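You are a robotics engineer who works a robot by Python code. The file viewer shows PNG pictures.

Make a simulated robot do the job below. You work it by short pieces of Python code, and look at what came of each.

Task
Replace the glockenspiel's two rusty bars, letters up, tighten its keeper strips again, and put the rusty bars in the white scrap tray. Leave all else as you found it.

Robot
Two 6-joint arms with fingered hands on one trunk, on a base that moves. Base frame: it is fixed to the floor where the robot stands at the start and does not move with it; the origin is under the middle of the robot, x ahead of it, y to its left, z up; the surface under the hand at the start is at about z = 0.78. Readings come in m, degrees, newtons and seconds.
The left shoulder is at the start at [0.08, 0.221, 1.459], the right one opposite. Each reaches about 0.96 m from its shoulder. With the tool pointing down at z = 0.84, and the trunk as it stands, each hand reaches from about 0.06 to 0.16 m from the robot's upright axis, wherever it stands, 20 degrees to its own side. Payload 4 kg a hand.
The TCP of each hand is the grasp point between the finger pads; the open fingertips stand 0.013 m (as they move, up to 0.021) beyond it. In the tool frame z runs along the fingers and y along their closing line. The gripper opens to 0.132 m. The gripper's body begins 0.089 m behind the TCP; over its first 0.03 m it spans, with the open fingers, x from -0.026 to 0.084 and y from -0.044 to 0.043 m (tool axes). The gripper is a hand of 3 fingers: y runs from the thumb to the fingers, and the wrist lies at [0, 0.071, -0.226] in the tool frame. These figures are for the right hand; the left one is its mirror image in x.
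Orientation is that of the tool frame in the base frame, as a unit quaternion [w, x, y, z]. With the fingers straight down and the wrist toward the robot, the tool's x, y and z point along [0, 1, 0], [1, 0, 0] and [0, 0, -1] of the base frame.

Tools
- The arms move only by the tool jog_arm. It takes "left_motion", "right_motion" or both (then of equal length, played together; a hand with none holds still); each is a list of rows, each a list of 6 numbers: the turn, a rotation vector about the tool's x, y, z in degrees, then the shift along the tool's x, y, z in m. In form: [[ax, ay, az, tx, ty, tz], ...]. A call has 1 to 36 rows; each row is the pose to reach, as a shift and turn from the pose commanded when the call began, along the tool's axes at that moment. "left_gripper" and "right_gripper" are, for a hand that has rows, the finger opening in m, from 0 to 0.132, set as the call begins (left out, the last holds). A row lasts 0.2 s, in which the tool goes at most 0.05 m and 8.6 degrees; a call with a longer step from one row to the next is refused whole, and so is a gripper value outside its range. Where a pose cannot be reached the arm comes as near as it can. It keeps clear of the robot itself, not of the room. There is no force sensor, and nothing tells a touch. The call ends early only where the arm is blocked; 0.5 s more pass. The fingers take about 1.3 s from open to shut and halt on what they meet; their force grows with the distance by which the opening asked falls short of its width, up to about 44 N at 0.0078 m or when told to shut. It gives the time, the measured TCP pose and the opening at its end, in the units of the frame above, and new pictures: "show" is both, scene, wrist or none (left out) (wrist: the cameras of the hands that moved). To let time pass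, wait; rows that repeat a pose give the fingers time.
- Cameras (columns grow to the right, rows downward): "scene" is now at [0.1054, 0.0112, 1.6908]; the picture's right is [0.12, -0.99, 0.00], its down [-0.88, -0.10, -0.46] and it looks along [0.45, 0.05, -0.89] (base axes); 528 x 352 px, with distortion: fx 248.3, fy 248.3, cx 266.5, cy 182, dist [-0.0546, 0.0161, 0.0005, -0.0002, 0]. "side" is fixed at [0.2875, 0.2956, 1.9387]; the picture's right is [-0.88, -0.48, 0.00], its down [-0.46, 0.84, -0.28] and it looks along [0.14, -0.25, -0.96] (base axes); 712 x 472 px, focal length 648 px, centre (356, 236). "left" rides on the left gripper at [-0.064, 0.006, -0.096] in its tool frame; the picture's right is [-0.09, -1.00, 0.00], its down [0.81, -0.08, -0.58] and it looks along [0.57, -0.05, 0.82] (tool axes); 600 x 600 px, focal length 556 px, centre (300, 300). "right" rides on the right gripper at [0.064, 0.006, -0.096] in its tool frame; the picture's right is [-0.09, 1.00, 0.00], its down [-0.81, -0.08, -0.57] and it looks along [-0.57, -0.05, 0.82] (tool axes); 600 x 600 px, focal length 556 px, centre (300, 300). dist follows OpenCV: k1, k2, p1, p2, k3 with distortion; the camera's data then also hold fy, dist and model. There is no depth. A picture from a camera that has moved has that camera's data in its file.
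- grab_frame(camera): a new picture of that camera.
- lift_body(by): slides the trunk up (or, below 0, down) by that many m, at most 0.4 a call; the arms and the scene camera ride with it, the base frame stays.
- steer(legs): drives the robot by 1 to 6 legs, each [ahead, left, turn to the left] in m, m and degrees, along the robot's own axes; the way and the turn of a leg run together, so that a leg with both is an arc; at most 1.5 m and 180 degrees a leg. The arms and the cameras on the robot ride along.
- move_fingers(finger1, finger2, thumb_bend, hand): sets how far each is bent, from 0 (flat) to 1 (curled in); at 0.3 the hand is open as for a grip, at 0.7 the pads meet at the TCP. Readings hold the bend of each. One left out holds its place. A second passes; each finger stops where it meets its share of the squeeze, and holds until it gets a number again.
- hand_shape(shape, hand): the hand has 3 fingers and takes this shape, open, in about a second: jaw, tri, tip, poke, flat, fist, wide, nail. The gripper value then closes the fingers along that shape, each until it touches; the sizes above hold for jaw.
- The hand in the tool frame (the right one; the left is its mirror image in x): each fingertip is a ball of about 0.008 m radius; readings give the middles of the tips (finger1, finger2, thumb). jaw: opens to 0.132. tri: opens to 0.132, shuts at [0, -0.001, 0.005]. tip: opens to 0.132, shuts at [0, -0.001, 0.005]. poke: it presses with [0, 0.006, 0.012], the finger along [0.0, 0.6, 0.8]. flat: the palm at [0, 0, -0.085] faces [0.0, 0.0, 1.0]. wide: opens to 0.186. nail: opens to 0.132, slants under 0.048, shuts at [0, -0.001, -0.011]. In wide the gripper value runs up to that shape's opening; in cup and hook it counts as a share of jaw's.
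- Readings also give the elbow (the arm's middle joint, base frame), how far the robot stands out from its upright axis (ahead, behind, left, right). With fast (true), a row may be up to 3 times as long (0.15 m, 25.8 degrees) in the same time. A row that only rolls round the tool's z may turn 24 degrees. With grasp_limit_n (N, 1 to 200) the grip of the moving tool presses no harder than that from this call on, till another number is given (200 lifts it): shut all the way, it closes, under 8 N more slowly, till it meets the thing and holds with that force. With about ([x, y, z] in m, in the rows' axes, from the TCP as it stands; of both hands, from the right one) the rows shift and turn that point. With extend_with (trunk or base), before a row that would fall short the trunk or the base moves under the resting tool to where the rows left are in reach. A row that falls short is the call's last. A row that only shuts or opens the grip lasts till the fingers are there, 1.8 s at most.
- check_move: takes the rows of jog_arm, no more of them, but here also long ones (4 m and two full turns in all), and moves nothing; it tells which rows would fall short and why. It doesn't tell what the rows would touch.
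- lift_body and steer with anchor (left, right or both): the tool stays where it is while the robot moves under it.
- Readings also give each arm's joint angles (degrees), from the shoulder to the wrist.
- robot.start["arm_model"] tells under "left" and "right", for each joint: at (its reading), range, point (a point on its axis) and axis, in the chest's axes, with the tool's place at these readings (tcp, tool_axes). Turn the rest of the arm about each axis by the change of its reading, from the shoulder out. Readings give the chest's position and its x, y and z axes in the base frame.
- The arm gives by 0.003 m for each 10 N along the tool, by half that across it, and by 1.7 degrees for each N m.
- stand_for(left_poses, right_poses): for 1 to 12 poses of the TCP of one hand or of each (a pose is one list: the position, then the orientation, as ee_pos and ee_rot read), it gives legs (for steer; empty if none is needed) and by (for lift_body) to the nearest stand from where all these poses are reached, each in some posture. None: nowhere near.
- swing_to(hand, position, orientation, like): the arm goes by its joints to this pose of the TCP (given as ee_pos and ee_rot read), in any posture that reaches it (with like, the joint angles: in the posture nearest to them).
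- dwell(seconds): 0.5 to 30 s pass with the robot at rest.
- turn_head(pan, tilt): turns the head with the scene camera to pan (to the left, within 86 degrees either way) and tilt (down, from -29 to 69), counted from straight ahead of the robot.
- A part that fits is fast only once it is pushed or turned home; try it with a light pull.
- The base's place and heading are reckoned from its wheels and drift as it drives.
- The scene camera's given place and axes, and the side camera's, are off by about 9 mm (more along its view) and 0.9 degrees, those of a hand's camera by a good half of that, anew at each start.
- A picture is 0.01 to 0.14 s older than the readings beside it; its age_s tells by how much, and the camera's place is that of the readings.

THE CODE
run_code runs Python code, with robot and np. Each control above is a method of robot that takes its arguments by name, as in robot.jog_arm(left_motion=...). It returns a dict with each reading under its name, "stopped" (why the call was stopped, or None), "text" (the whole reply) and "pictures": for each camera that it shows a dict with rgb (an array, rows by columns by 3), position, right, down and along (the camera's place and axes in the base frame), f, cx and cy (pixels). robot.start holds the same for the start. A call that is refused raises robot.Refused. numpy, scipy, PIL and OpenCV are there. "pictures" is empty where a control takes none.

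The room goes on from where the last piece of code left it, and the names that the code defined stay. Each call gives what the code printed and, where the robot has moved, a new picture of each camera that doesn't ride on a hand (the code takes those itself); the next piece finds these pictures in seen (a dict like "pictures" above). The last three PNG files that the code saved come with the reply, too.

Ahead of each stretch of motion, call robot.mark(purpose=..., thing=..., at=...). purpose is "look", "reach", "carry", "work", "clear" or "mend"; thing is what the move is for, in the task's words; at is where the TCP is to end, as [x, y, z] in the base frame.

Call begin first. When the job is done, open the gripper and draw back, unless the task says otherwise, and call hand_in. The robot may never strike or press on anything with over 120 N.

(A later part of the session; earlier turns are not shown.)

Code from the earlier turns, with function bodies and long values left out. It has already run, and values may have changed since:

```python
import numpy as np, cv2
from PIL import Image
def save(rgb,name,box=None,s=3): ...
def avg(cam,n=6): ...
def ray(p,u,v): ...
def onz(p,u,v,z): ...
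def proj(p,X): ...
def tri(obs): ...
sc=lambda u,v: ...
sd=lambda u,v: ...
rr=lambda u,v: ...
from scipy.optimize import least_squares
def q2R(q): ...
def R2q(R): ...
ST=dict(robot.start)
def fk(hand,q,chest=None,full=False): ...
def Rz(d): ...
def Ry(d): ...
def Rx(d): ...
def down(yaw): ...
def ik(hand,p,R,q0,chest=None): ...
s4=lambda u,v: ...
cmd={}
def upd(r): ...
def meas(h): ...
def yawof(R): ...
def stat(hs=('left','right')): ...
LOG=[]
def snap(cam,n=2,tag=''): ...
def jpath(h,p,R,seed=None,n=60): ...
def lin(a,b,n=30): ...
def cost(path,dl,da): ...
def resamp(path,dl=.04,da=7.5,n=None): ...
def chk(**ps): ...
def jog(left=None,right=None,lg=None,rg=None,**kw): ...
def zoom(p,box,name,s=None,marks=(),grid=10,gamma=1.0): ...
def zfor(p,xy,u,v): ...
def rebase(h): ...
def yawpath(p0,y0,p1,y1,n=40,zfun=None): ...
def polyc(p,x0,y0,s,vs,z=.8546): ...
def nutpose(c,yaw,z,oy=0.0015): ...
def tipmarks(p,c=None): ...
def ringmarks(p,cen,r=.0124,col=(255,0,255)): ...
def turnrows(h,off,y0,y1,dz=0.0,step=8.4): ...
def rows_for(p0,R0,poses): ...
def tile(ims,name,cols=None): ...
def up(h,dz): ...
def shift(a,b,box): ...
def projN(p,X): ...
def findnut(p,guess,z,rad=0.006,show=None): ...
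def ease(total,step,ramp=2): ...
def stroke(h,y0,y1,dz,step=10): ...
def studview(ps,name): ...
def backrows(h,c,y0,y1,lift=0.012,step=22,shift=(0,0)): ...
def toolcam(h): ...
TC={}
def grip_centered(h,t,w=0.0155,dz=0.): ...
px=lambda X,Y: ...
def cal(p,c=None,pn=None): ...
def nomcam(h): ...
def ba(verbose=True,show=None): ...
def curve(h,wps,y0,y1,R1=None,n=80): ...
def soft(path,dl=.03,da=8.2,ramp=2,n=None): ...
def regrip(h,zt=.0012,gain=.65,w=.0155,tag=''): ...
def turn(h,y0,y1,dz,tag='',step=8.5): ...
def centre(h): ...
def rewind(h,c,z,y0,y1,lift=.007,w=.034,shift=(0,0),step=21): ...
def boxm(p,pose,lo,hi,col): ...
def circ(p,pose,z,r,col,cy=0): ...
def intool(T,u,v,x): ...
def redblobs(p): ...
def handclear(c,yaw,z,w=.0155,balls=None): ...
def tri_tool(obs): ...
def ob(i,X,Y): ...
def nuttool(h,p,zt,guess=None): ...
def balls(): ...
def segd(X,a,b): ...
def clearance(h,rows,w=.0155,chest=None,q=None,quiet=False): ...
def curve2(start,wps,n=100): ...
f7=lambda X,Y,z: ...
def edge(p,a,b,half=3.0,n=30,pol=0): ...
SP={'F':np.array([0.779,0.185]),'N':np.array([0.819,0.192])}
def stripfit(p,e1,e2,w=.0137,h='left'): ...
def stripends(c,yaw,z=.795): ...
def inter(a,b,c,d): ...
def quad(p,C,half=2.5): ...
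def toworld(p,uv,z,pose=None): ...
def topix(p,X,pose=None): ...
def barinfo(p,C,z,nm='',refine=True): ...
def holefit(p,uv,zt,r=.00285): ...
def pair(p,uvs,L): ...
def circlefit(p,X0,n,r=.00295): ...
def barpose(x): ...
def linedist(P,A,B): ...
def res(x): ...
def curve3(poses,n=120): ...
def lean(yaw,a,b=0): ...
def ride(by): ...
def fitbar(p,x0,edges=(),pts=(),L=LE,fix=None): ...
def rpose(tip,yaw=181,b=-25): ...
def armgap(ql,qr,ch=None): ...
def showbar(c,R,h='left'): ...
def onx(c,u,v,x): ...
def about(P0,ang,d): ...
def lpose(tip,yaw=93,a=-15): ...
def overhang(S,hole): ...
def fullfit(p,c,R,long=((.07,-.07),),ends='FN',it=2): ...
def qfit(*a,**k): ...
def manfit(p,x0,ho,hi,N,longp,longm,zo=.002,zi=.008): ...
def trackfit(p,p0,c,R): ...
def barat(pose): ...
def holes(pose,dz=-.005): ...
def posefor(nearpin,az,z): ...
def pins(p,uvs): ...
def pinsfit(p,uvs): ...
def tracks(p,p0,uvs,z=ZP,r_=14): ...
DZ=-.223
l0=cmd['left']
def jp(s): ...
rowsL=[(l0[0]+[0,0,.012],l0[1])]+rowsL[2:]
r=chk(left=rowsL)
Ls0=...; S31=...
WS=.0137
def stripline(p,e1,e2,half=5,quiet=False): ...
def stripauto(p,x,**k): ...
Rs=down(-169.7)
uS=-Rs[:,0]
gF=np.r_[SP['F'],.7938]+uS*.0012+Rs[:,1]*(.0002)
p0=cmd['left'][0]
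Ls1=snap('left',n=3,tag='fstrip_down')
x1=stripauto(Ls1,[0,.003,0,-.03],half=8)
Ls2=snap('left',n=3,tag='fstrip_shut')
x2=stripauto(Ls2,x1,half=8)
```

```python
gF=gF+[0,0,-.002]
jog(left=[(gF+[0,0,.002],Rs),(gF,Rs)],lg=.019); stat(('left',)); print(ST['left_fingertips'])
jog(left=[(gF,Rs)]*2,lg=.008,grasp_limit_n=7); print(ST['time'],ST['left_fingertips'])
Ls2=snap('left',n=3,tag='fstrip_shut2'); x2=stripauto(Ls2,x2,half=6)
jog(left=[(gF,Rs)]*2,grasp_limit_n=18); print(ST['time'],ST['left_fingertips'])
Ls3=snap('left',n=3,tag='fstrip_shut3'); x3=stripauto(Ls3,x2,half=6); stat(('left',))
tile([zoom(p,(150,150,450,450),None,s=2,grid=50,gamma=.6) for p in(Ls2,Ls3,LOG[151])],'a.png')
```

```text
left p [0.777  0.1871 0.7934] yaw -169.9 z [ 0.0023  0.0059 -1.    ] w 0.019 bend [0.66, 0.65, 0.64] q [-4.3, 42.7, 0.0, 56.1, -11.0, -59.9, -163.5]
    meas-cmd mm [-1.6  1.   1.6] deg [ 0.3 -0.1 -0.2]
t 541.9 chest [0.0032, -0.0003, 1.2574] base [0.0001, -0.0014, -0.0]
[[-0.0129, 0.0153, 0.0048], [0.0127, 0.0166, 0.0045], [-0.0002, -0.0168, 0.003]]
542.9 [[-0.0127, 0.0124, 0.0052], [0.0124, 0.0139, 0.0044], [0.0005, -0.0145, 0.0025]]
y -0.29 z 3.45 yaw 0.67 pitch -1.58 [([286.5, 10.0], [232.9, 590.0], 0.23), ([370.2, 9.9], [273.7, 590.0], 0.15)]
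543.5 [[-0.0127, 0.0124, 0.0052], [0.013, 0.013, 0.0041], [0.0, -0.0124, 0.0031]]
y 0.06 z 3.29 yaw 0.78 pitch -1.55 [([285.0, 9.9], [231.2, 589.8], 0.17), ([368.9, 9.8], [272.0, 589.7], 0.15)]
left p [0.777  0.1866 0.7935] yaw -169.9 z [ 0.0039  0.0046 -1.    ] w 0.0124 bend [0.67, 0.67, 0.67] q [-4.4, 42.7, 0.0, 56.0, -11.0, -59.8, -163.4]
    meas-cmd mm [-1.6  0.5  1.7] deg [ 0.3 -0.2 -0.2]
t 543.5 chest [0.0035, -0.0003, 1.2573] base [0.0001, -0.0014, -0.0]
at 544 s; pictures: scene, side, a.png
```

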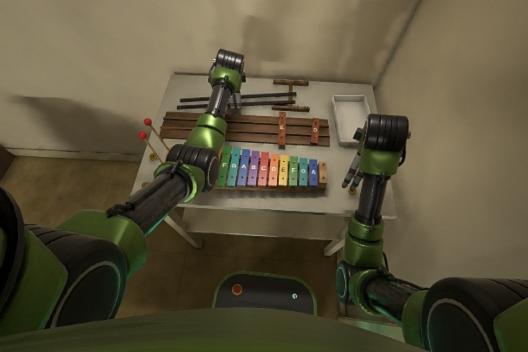

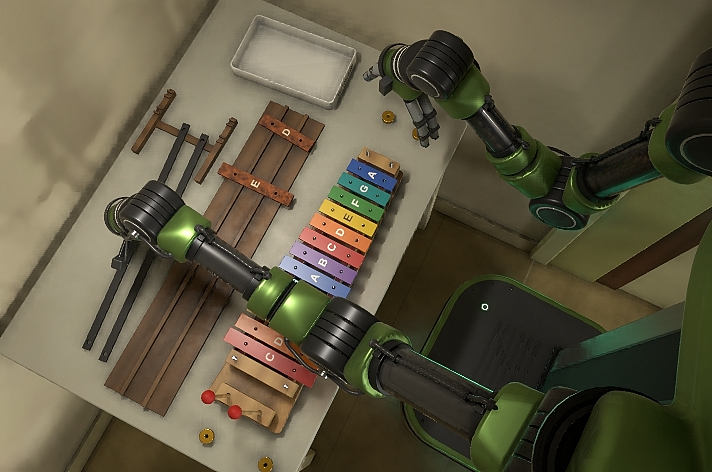

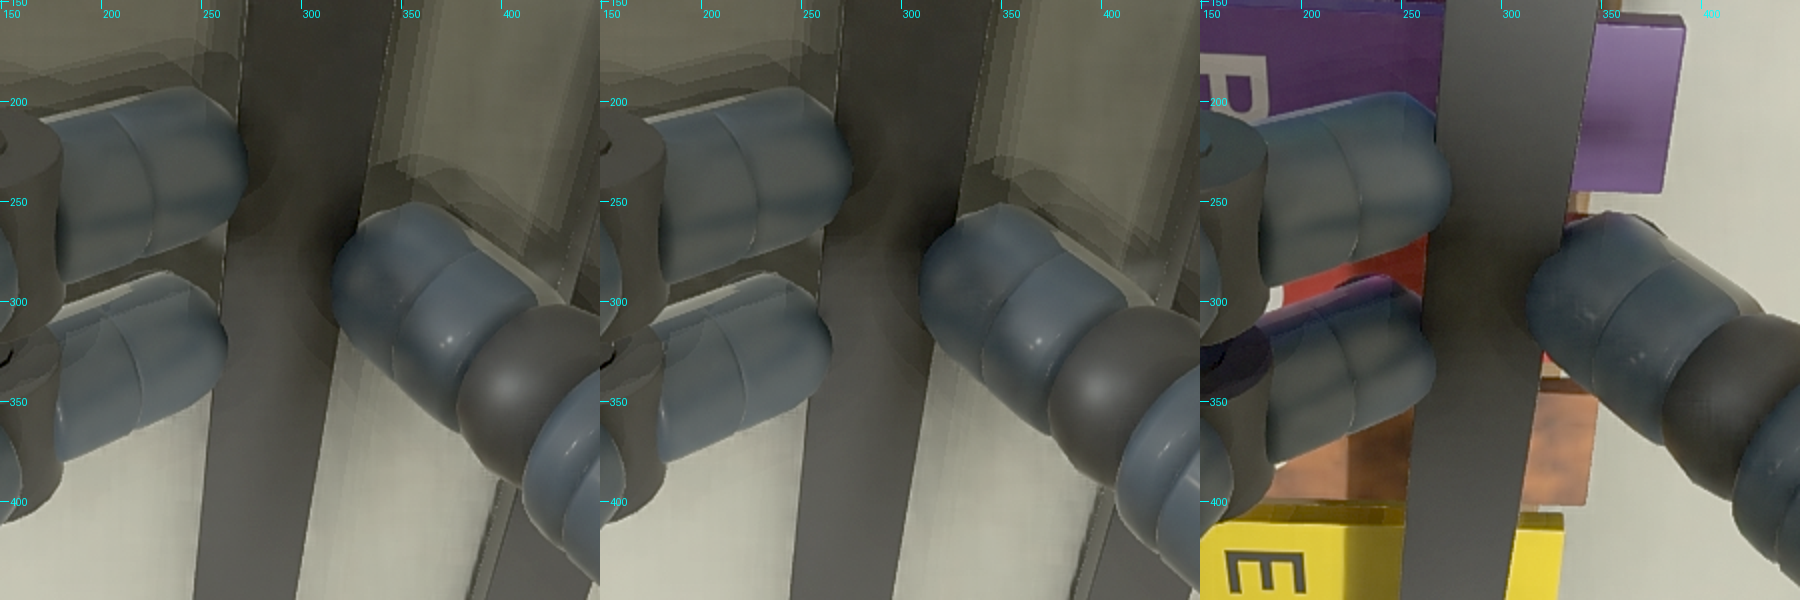

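```python
robot.mark(purpose='carry',thing='far keeper strip',at=[.5203,.0776,.8455])
jog(left=[(gF+[0,0,d],Rs) for d in(.003,.006,.010,.015,.020,.023)]); stat(('left',)); print(ST['left_fingertips'])
Ls4=snap('left',n=3,tag='fstrip_up'); x4=stripauto(Ls4,x3,half=8); S32=snap('side',n=3)
tile([zoom(p,(0,0,600,600),None,s=1,grid=50,gamma=.6) for p in(Ls3,Ls4)],'a.png')
tile([zoom(p,(60,100,240,380),None,s=3,grid=20,gamma=.8) for p in(S31,S32)],'b.png')
```

```text
left p [0.7768 0.1866 0.8147] yaw -169.9 z [ 0.0023  0.0059 -1.    ] w 0.0097 bend [0.7, 0.7, 0.68] q [-4.4, 43.0, 0.0, 59.1, -10.7, -63.2, -164.1]
    meas-cmd mm [-1.8  0.5 -0.1] deg [ 0.3 -0.1 -0.2]
t 545.3 chest [0.0041, -0.0003, 1.257] base [0.0001, -0.0014, -0.0]
[[-0.0117, 0.0095, 0.0049], [0.0118, 0.0089, 0.0046], [0.0001, -0.0081, 0.0017]]
y -0.20 z -1.23 yaw 2.06 pitch -6.25 [([293.7, 10.8], [224.3, 589.4], 1.01), ([377.7, 11.5], [270.9, 589.8], 0.84)]
at 545 s; pictures: scene, side, a.png, b.png
```

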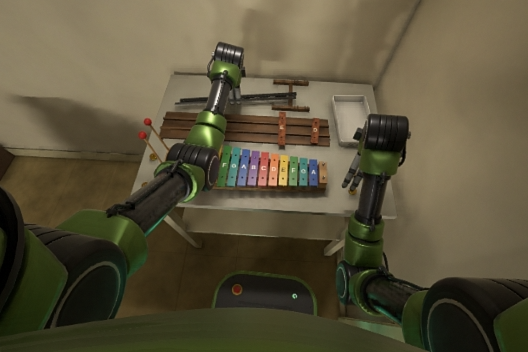

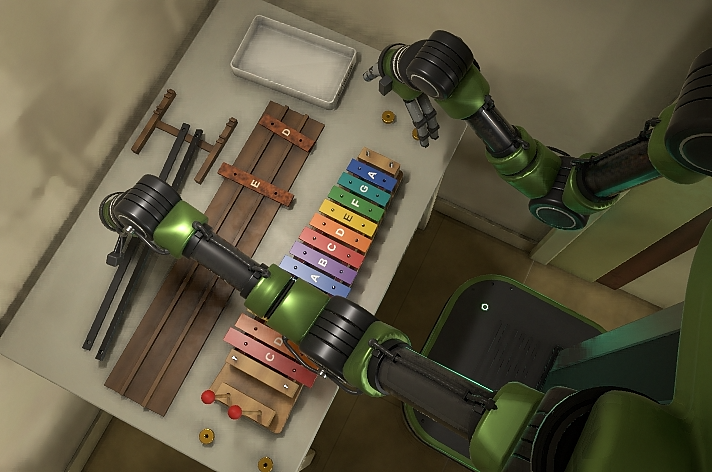

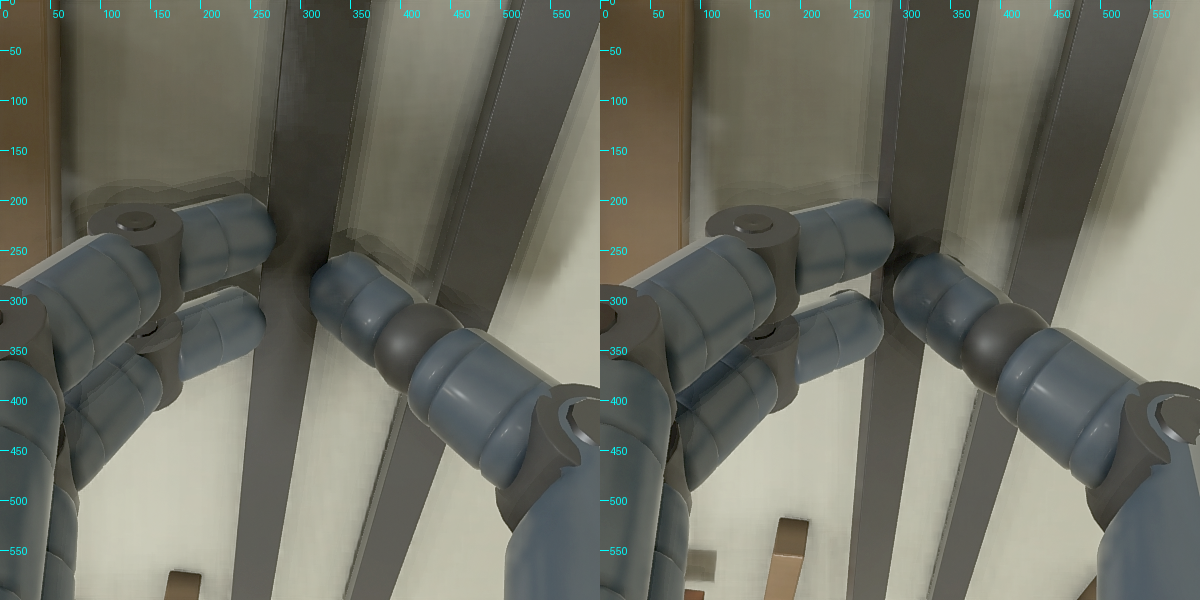

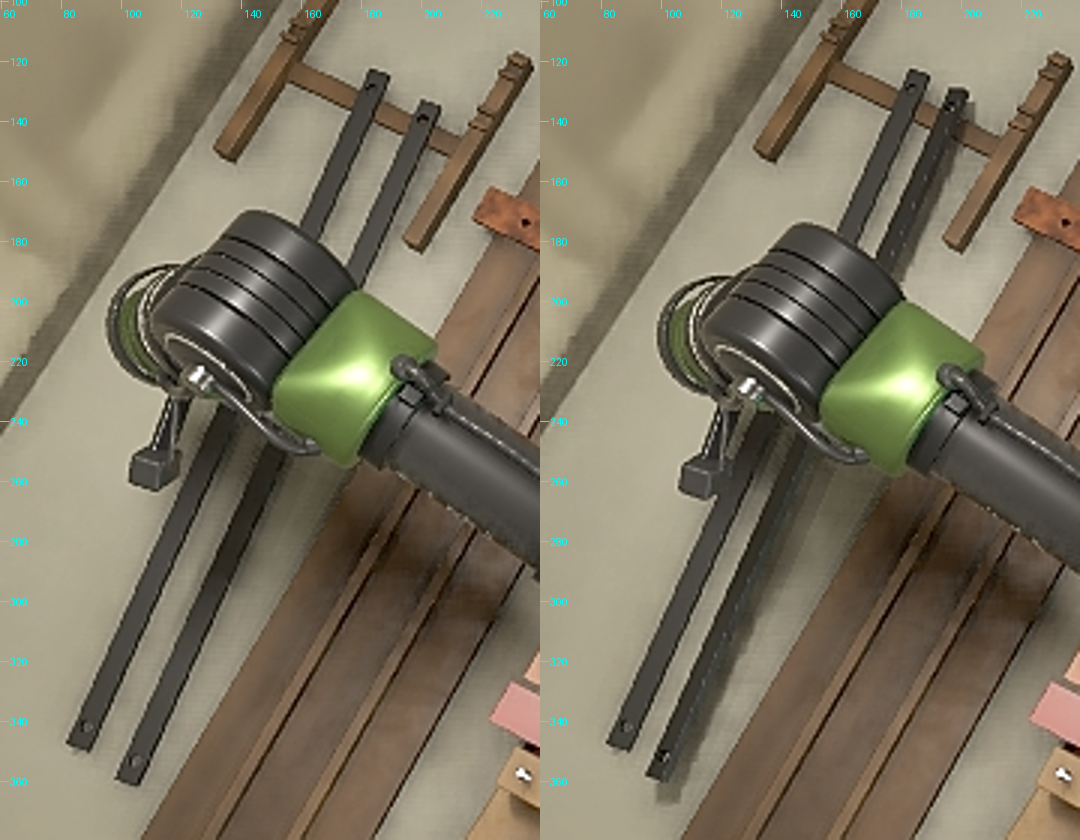

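```python
for nm,uv,z in(('rail foot L',(183,487),.779),('rail foot R',(210,490),.779),('rail top L',(177,519),.80),('rail top R',(205,521),.80),('board edge',(103,10),.786),('board edge',(91,560),.786),('cross',(220,585),.792),('far rail',(497,531),.779)):
    print(nm,np.round(toworld(Ls0,uv,z),4))
s=cal(S32)
for nm,uv,z in(('board far-left corner',(104,384),.787),('rib2 end',(122,394),.796),('L hole',(101,352),.81),('R hole',(197.5,135),.815)): print(nm,np.round(onz(s,*uv,z),4))
def ends(p,R,dy=0):
    return [p+R@[a,dy,0] for a in(.2285,-.2285)]
print(np.round(ends(*cmd['left']),4))
Rn_=down(-165.2); pn_=np.array([.7645,.1835,.7975]); print(np.round(ends(pn_,Rn_),4), 'at rail end',np.round(pn_+Rn_[:,0]*.14,4))
```

```text
rail foot L [0.77  0.045 0.779]
rail foot R [0.7813 0.0461 0.779 ]
rail top L [0.7698 0.0543 0.8   ]
rail top R [0.7803 0.056  0.8   ]
board edge [0.7252 0.2198 0.786 ]
board edge [ 0.7379 -0.0094  0.786 ]
cross [ 0.7971 -0.0036  0.792 ]
far rail [0.9126 0.0519 0.779 ]
board far-left corner [0.711  0.4426 0.787 ]
rib2 end [0.671  0.4402 0.796 ]
L hole [0.7384 0.3981 0.81  ]
R hole [ 0.8141 -0.0243  0.815 ]
[[ 0.8194 -0.0387  0.8148]
 [ 0.7377  0.411   0.8148]]
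[[ 0.8229 -0.0374  0.7975]
 [ 0.7061  0.4044  0.7975]] at rail end [0.8003 0.0481 0.7975]
at 545 s; pictures: none, as the robot has not moved
```

```python
Rs=down(-164.6); gF=np.array([.7612,.1835,.801]); print(np.round(ends(gF,Rs),4))
robot.mark(purpose='mend',thing='far keeper strip rolled in the grip: set it down higher and grip anew',at=gF.tolist())
rows=soft(curve2([*cmd['left'][0],-169.7],[(.766,.1843,.814,-166),(gF[0],gF[1],.808,-164.6),(*gF,-164.6)]),dl=.006,da=1.5,ramp=1); print(len(rows))
jog(left=rows); print(ST['left_fingertips'])
Ls5=snap('left',tag='fstrip_down_again')
jog(left=[(gF,Rs)]*2,lg=.023); stat(('left',)); print(ST['left_fingertips'])
Ls6=snap('left',n=3,tag='fstrip_released2'); S33=snap('side',n=3)
tile([zoom(p,(0,0,600,600),None,s=1,grid=50,gamma=.6) for p in(Ls5,Ls6)],'a.png')
zoom(S33,(60,100,240,380),'b.png',s=3,grid=20,gamma=.8)
```

```text
[[ 0.8219 -0.0368  0.801 ]
 [ 0.7005  0.4038  0.801 ]]
7
[[-0.0117, 0.0118, 0.0061], [0.0121, 0.0118, 0.0055], [0.0005, -0.012, 0.0028]]
left p [0.7598 0.1837 0.8008] yaw -164.9 z [-0.002  0.004 -1.   ] w 0.024 bend [0.63, 0.63, 0.62] q [-5.3, 39.6, 0.0, 62.7, -14.5, -64.8, -158.0]
    meas-cmd mm [-1.4  0.2 -0.2] deg [ 0.2  0.1 -0.3]
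t 549.0 chest [0.0024, 0.0003, 1.2562] base [0.0001, -0.0014, -0.0]
[[-0.0128, 0.0191, 0.0045], [0.0119, 0.0191, 0.0055], [-0.0002, -0.0211, 0.0043]]
at 549 s; pictures: scene, side, a.png, b.png
```

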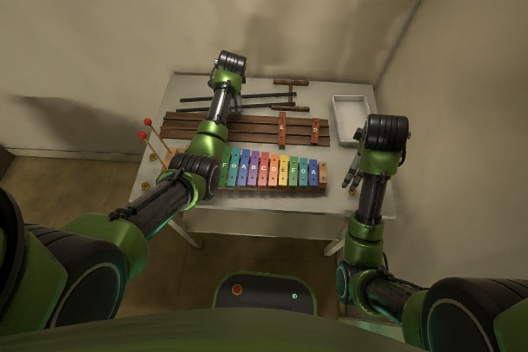

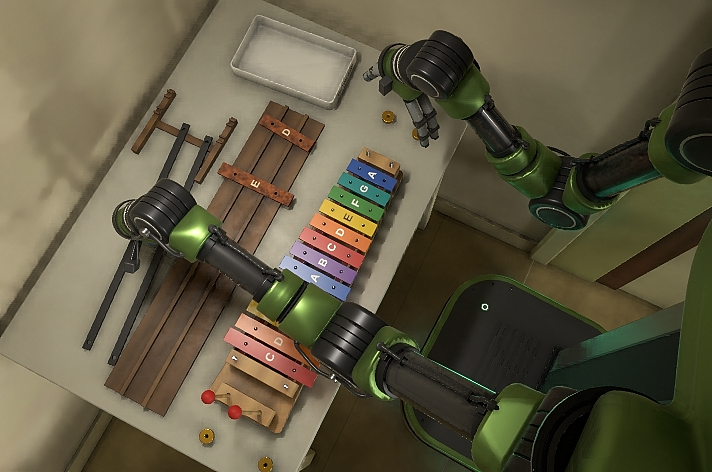

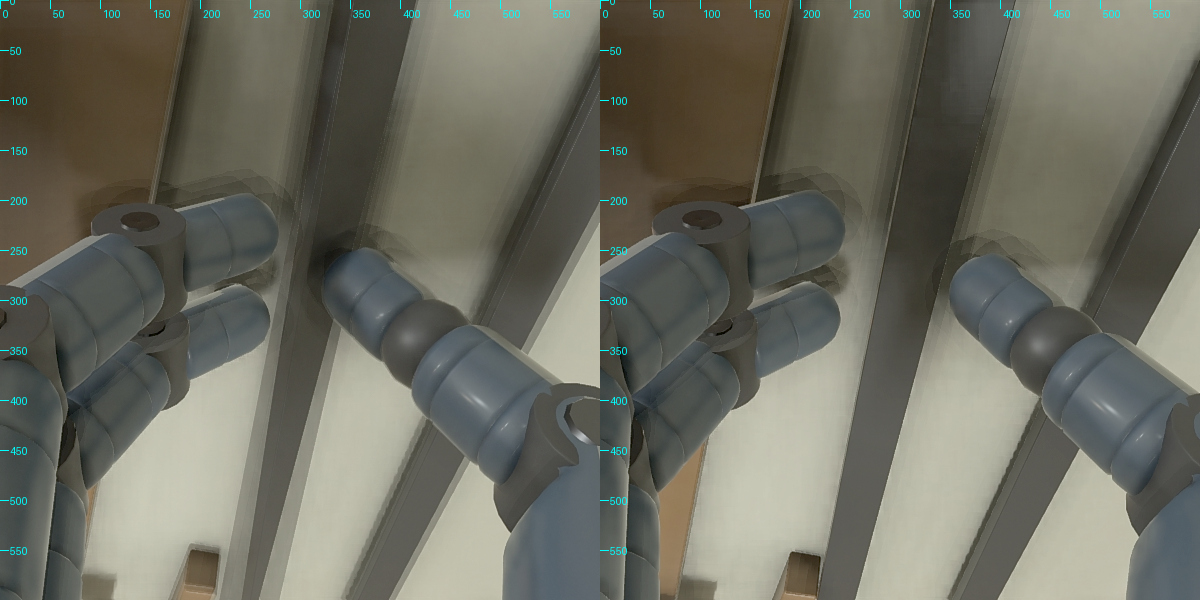

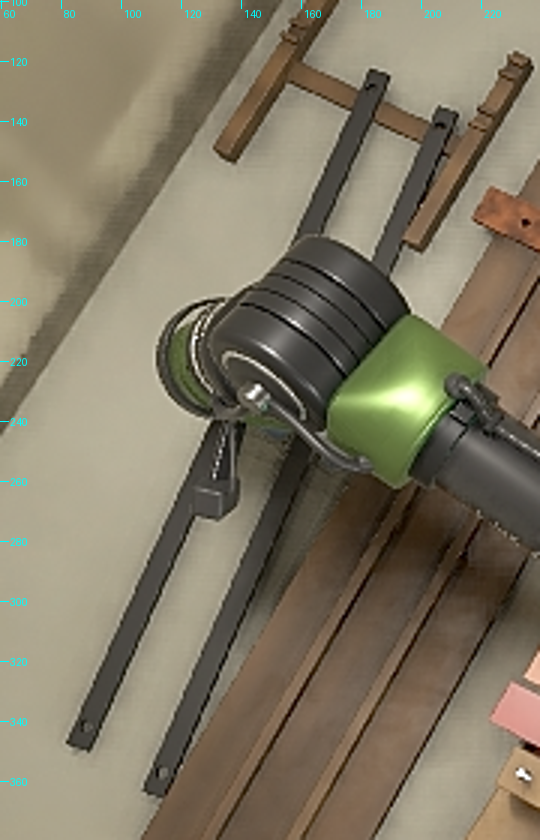

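```python
x6=stripline(Ls6,((332,10),(222,590)),((411,10),(258,590)),half=6)
def stripworld(p,x):
    pp,R=p['cmd']; c=pp+R@[0,x[0],x[1]]; d=R@np.array([1,x[2],x[3]]); d/=np.linalg.norm(d); return c,d
cS,dS=stripworld(Ls6,x6); print(cS,dS,np.degrees(np.arctan2(-dS[1],-dS[0])))
def darkhole(S,uv,r=2.2):
    return uv
tile([zoom(S,(u-10,v-10,u+10,v+10),None,s=14,grid=5,gamma=.6) for S,u,v in((S31,201,139),(S31,105,354),(S33,207,141),(S33,114,357),(S31,183,128),(S31,88,342))],'a.png',3)
```

```text
y -4.51 z 9.07 yaw 4.64 pitch -1.34 [([332.4, 10.1], [218.7, 589.4], 0.11), ([412.4, 10.4], [257.3, 589.8], 0.11)]
[0.7655 0.1847 0.7919] [ 0.1867 -0.9821  0.0232] 100.76582459659986
at 549 s; pictures: a.png
```

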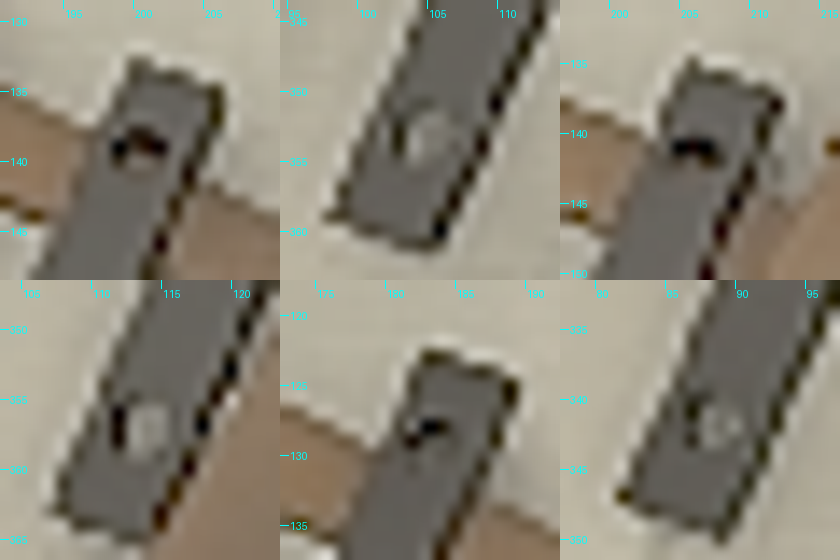

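```python
def mid(S,r,l): s=cal(S); A,B=onz(s,*r,.797),onz(s,*l,.786); return (A+B)/2,np.linalg.norm(A-B)
mF0=mid(S31,(202.3,133.9),(101.8,360.3)); mF1=mid(S33,(208.2,135.9),(110.8,364.2)); mN=mid(S31,(185.5,123.6),(85.3,348.5)); print(mF0,mF1,mN)
offN=np.r_[SP['N'],0]+uS*.0003-mN[0]; offF=np.r_[SP['F'],0]+uS*.0014-mF0[0]; print(offN,offF)
m=mF1[0]+(offN+offF)/2; t=(m-cS)[:2]@dS[:2]; cM=cS+dS*t; print(m,cM)
```

```text
(array([0.7771, 0.1878, 0.7915]), np.float64(0.4539673376211167)) (array([0.7621, 0.1857, 0.7915]), np.float64(0.4547540573819194)) (array([0.8159, 0.1851, 0.7915]), np.float64(0.4544258841467254))
[ 0.003  -0.0018 -0.7915] [ 0.0017 -0.0014 -0.7915]
[0.7644 0.1841 0.    ] [0.7656 0.1844 0.7919]
at 549 s; pictures: none, as the robot has not moved
```

```python
yawS=np.degrees(np.arctan2(-dS[1],-dS[0]))+90-360
Rs=lean(yawS,-6,0); MID=np.array([0,-.0006,.0045]); gF=np.r_[(cM-Rs@MID)[:2],.7912]; print(yawS,gF)
robot.mark(purpose='mend',thing='far keeper strip: grip anew, thumb side lower',at=gF.tolist())
rows=soft(curve3([cmd['left'],(gF+[0,0,.008],lean(yawS,-4.5,0)),(gF,Rs)]),dl=.004,da=2.5,ramp=1); print(len(rows))
jog(left=rows); stat(('left',)); print(ST['left_fingertips'])
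Ls7=snap('left',n=3,tag='fstrip_down3')
jog(left=[(gF,Rs)]*2,lg=.008,grasp_limit_n=7); print(ST['time'],ST['left_fingertips'])
Ls8=snap('left',n=3,tag='fstrip_shut4')
jog(left=[(gF,Rs)]*2,grasp_limit_n=12); print(ST['time'],ST['left_fingertips']); stat(('left',))
Ls9=snap('left',n=3,tag='fstrip_shut5')
for p in(Ls7,Ls8,Ls9): x9=stripauto(p,[0,.0025,0,-.025],half=7)
tile([zoom(p,(150,150,450,450),None,s=2,grid=50,gamma=.6) for p in(Ls7,Ls8,Ls9)],'a.png')
```

```text
-169.23417540340014 [0.7655 0.1843 0.7912]
6
left p [0.7648 0.1861 0.7962] yaw -169.1 z [-0.0913 -0.0101 -0.9958] w 0.0227 bend [0.63, 0.63, 0.63] q [-4.2, 45.1, 0.0, 52.8, -9.8, -64.4, -163.5]
    meas-cmd mm [-0.7  1.8  5. ] deg [ 0.6 -0.7  0.1]
t 550.8 chest [0.0028, -0.001, 1.2556] base [0.0001, -0.0014, -0.0]
[[-0.0128, 0.0191, 0.0045], [0.0119, 0.0191, 0.0055], [-0.0007, -0.019, 0.0041]]
552.0 [[-0.0121, 0.0134, 0.0039], [0.0123, 0.0122, 0.0043], [0.0008, -0.014, 0.0034]]
552.7 [[-0.0128, 0.0121, 0.0041], [0.0117, 0.0123, 0.004], [0.0008, -0.014, 0.0034]]
left p [0.7656 0.184  0.7941] yaw -169.3 z [-0.0969 -0.0105 -0.9952] w 0.0134 bend [0.68, 0.68, 0.66] q [-4.2, 45.2, 0.0, 52.6, -9.7, -64.4, -163.6]
    meas-cmd mm [ 0.1 -0.3  2.9] deg [ 0.5 -0.3 -0.1]
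t 552.7 chest [0.0033, -0.0012, 1.2555] base [0.0001, -0.0014, -0.0]
y 1.27 z -4.06 yaw 0.59 pitch 4.30 [([274.7, 9.5], [229.1, 589.5], 0.22), ([370.7, 10.8], [267.8, 588.5], 0.79)]
y -1.04 z 4.17 yaw -0.45 pitch -1.58 [([284.7, 10.3], [242.3, 590.5], 0.21), ([367.7, 10.4], [282.6, 590.8], 0.2)]
y -1.12 z 3.56 yaw -0.45 pitch -1.57 [([285.2, 10.3], [242.5, 590.5], 0.21), ([368.6, 10.5], [283.1, 590.9], 0.21)]
at 553 s; pictures: scene, side, a.png
```

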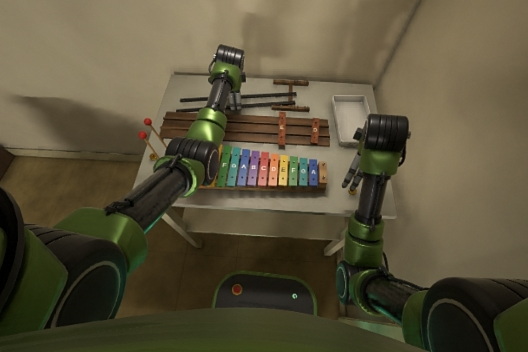

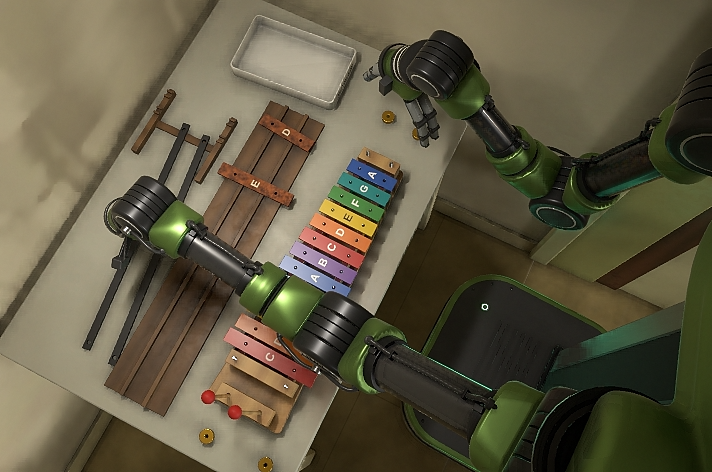

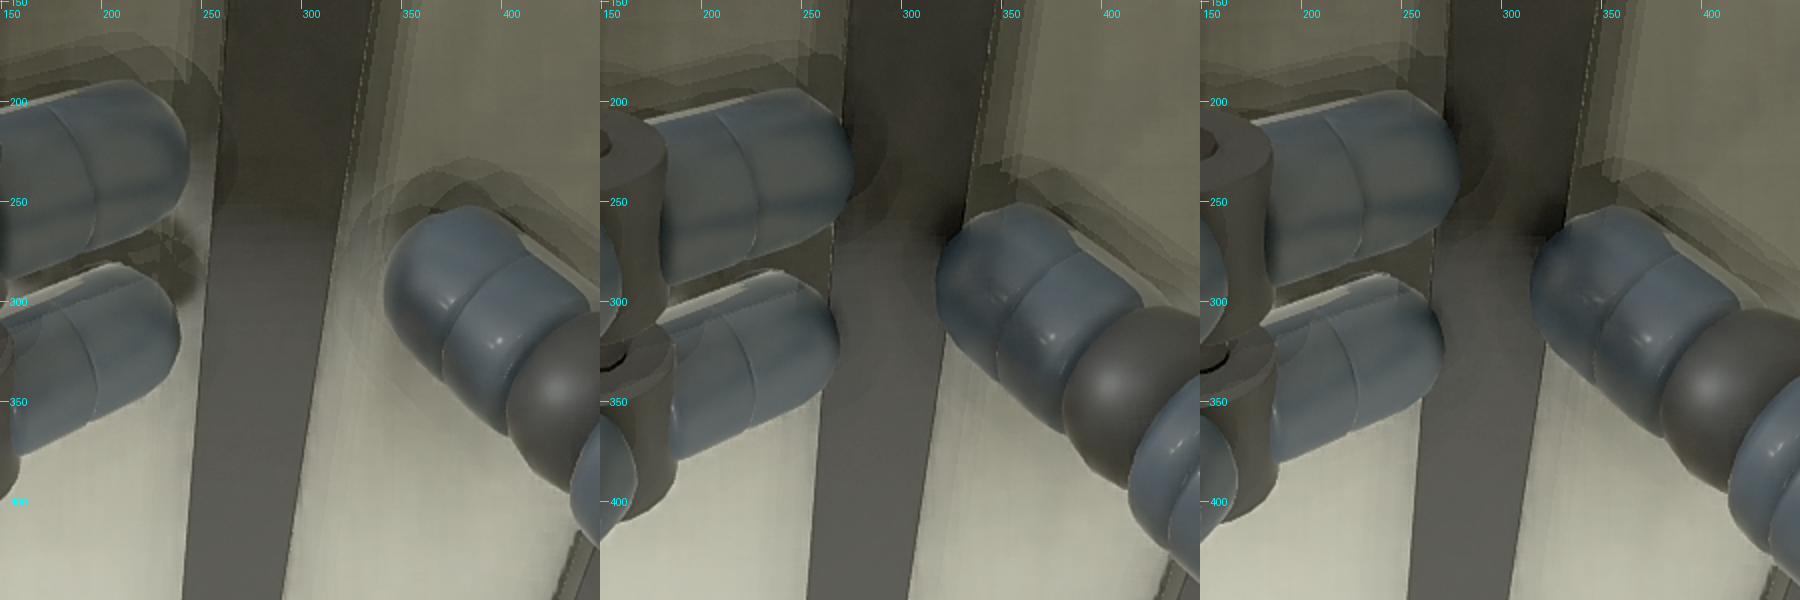

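```python
import inspect
pL0=snap('left',2,'F grip before lift'); S0=snap('side',2,'F grip before lift'); 
Image.fromarray(pL0['rgb']).save('a.png'); Image.fromarray(S0['rgb']).resize((1424,944),Image.BICUBIC).save('b.png')
stat(); print(ST['left_fingertips'])
x0=stripauto(pL0,[-.0011,.00356,np.radians(-.45),np.radians(-1.57)],half=5)
for i in range(250,len(LOG)): print(i,LOG[i]['cam'],LOG[i]['tag'])
```

```text
left p [0.7656 0.184  0.7941] yaw -169.3 z [-0.0969 -0.0105 -0.9952] w 0.0134 bend [0.68, 0.68, 0.66] q [-4.2, 45.2, 0.0, 52.6, -9.7, -64.4, -163.6]
    meas-cmd mm [ 0.1 -0.3  2.9] deg [ 0.5 -0.3 -0.1]
right p [ 0.4959 -0.2255  0.8853] yaw 160.0 z [-0.0061 -0.0018 -1.    ] w 0.1402 bend [0.24, 0.24, 0.26] q [-3.5, 7.4, 0.0, 129.2, -15.1, -98.8, -164.1]
    meas-cmd mm [ 0.9 -0.5  0.3] deg [-0.1  0.3  0. ]
t 552.7 chest [0.0033, -0.0012, 1.2555] base [0.0001, -0.0014, -0.0]
[[-0.0128, 0.0121, 0.0041], [0.0117, 0.0123, 0.004], [0.0008, -0.014, 0.0034]]
y -1.12 z 3.58 yaw -0.45 pitch -1.58 [([285.2, 10.0], [242.5, 590.0], 0.17), ([368.7, 10.0], [283.2, 590.0], 0.2)]
250 left fstrip_hover
251 right observer_low
252 side 
253 left fstrip_down
254 left fstrip_shut
255 left fstrip_shut2
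256 left fstrip_shut3
257 left fstrip_up
258 side 
259 left fstrip_down_again
260 left fstrip_released2
261 side 
262 left fstrip_down3
263 left fstrip_shut4
264 left fstrip_shut5
265 left F grip before lift
266 side F grip before lift
at 553 s; pictures: a.png, b.png
```

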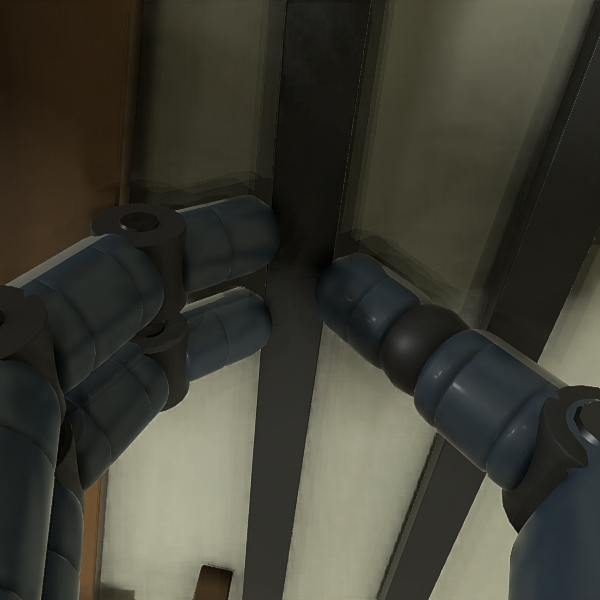

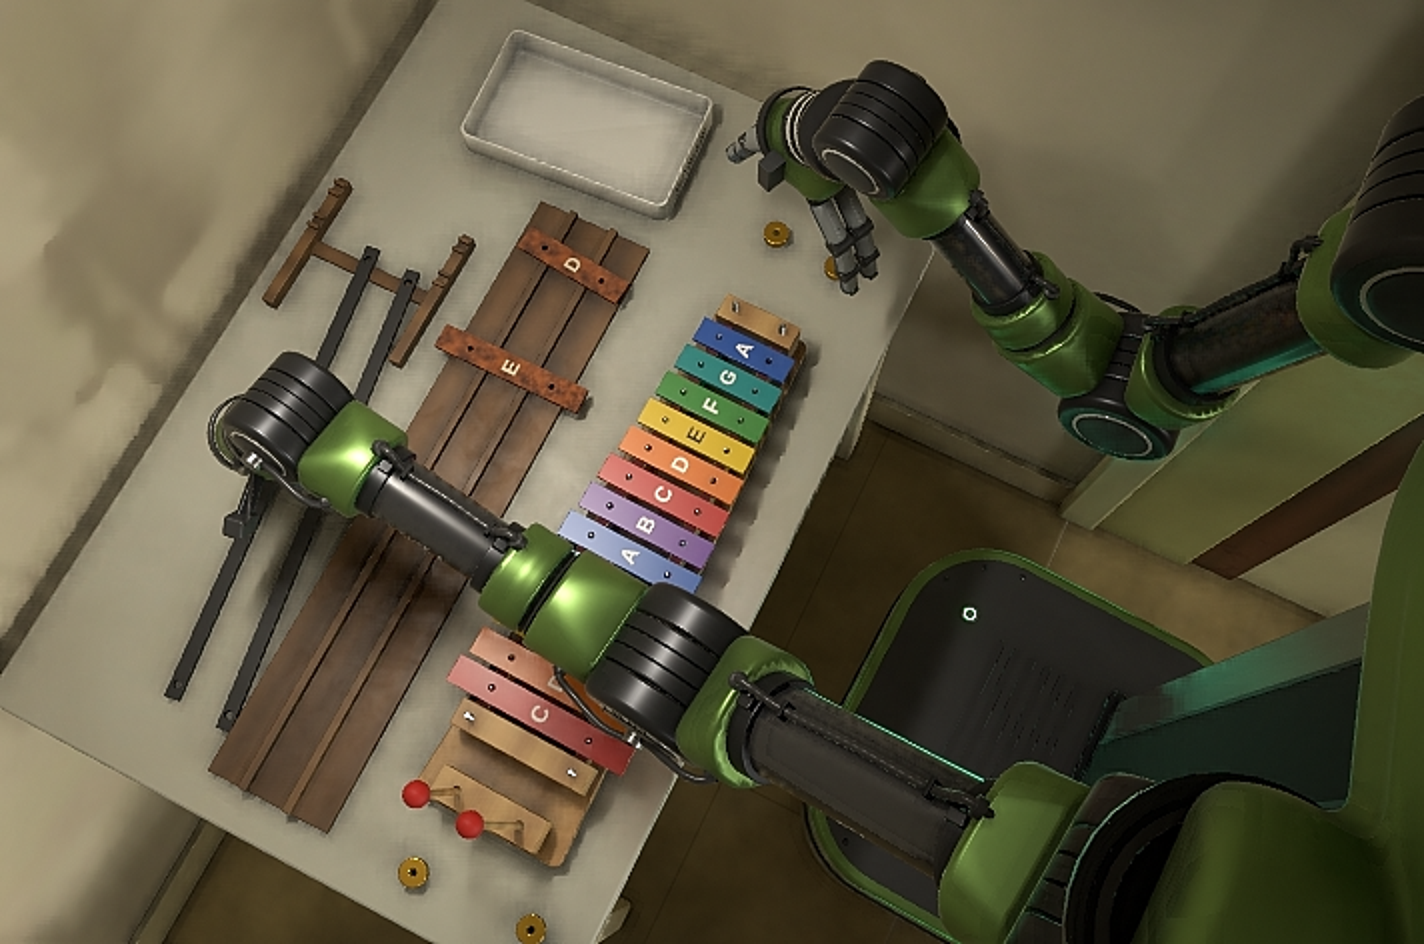

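```python
robot.mark(purpose='carry',thing='far keeper strip',at=[0.5203,0.0776,0.8455])
jog(left=[up('left',d) for d in(.0015,.0035,.006,.009,.012)])
p=snap('left',2,'F lift1'); stat(['left']); print(ST['left_fingertips'])
x1=stripauto(p,x0,half=7)
Image.fromarray(p['rgb']).save('a.png')
```

```text
left p [0.764  0.1851 0.8018] yaw -169.1 z [-0.1012 -0.0096 -0.9948] w 0.0091 bend [0.69, 0.69, 0.68] q [-4.2, 45.2, 0.0, 54.0, -9.6, -66.0, -163.9]
    meas-cmd mm [-1.5  0.8 -1.4] deg [ 0.6 -0.1  0.1]
t 554.3 chest [0.0051, -0.0002, 1.2569] base [0.0001, -0.0014, -0.0]
[[-0.0119, 0.0101, 0.0042], [0.0119, 0.0102, 0.0037], [-0.0001, -0.0088, 0.0014]]
y -1.07 z 6.19 yaw -0.46 pitch 0.21 [([284.9, 10.0], [242.6, 590.0], 0.97), ([367.7, 9.8], [280.8, 589.6], 0.98)]
at 554 s; pictures: scene, side, a.png
```

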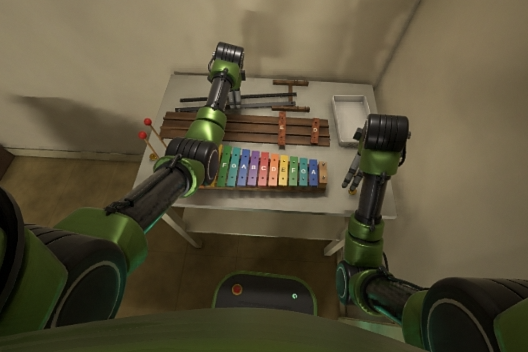

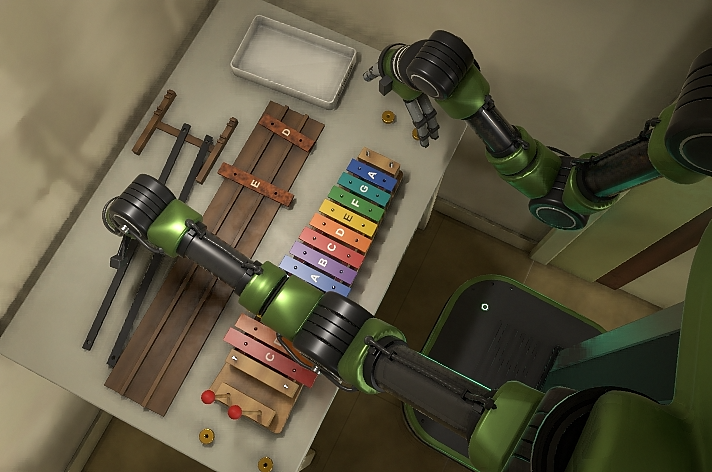

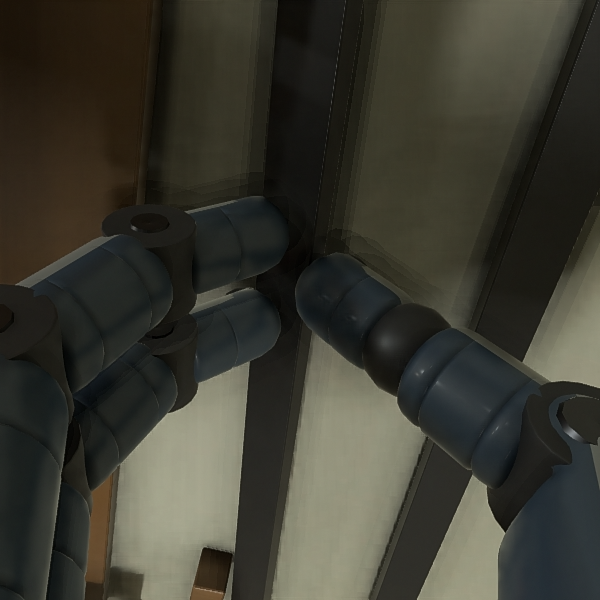

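```python
a=zoom(pL0,(180,0,460,600),None,s=1.8,gamma=.55,grid=20); b=zoom(p,(180,0,460,600),None,s=1.8,gamma=.55,grid=20); tile([a,b],'a.png')
S1=snap('side',2,'F lift1')
a=zoom(S0,(60,100,260,400),None,s=3.5,grid=20,gamma=.7); b=zoom(S1,(60,100,260,400),None,s=3.5,grid=20,gamma=.7); tile([a,b],'b.png')
```

```text
at 554 s; pictures: a.png, b.png
```

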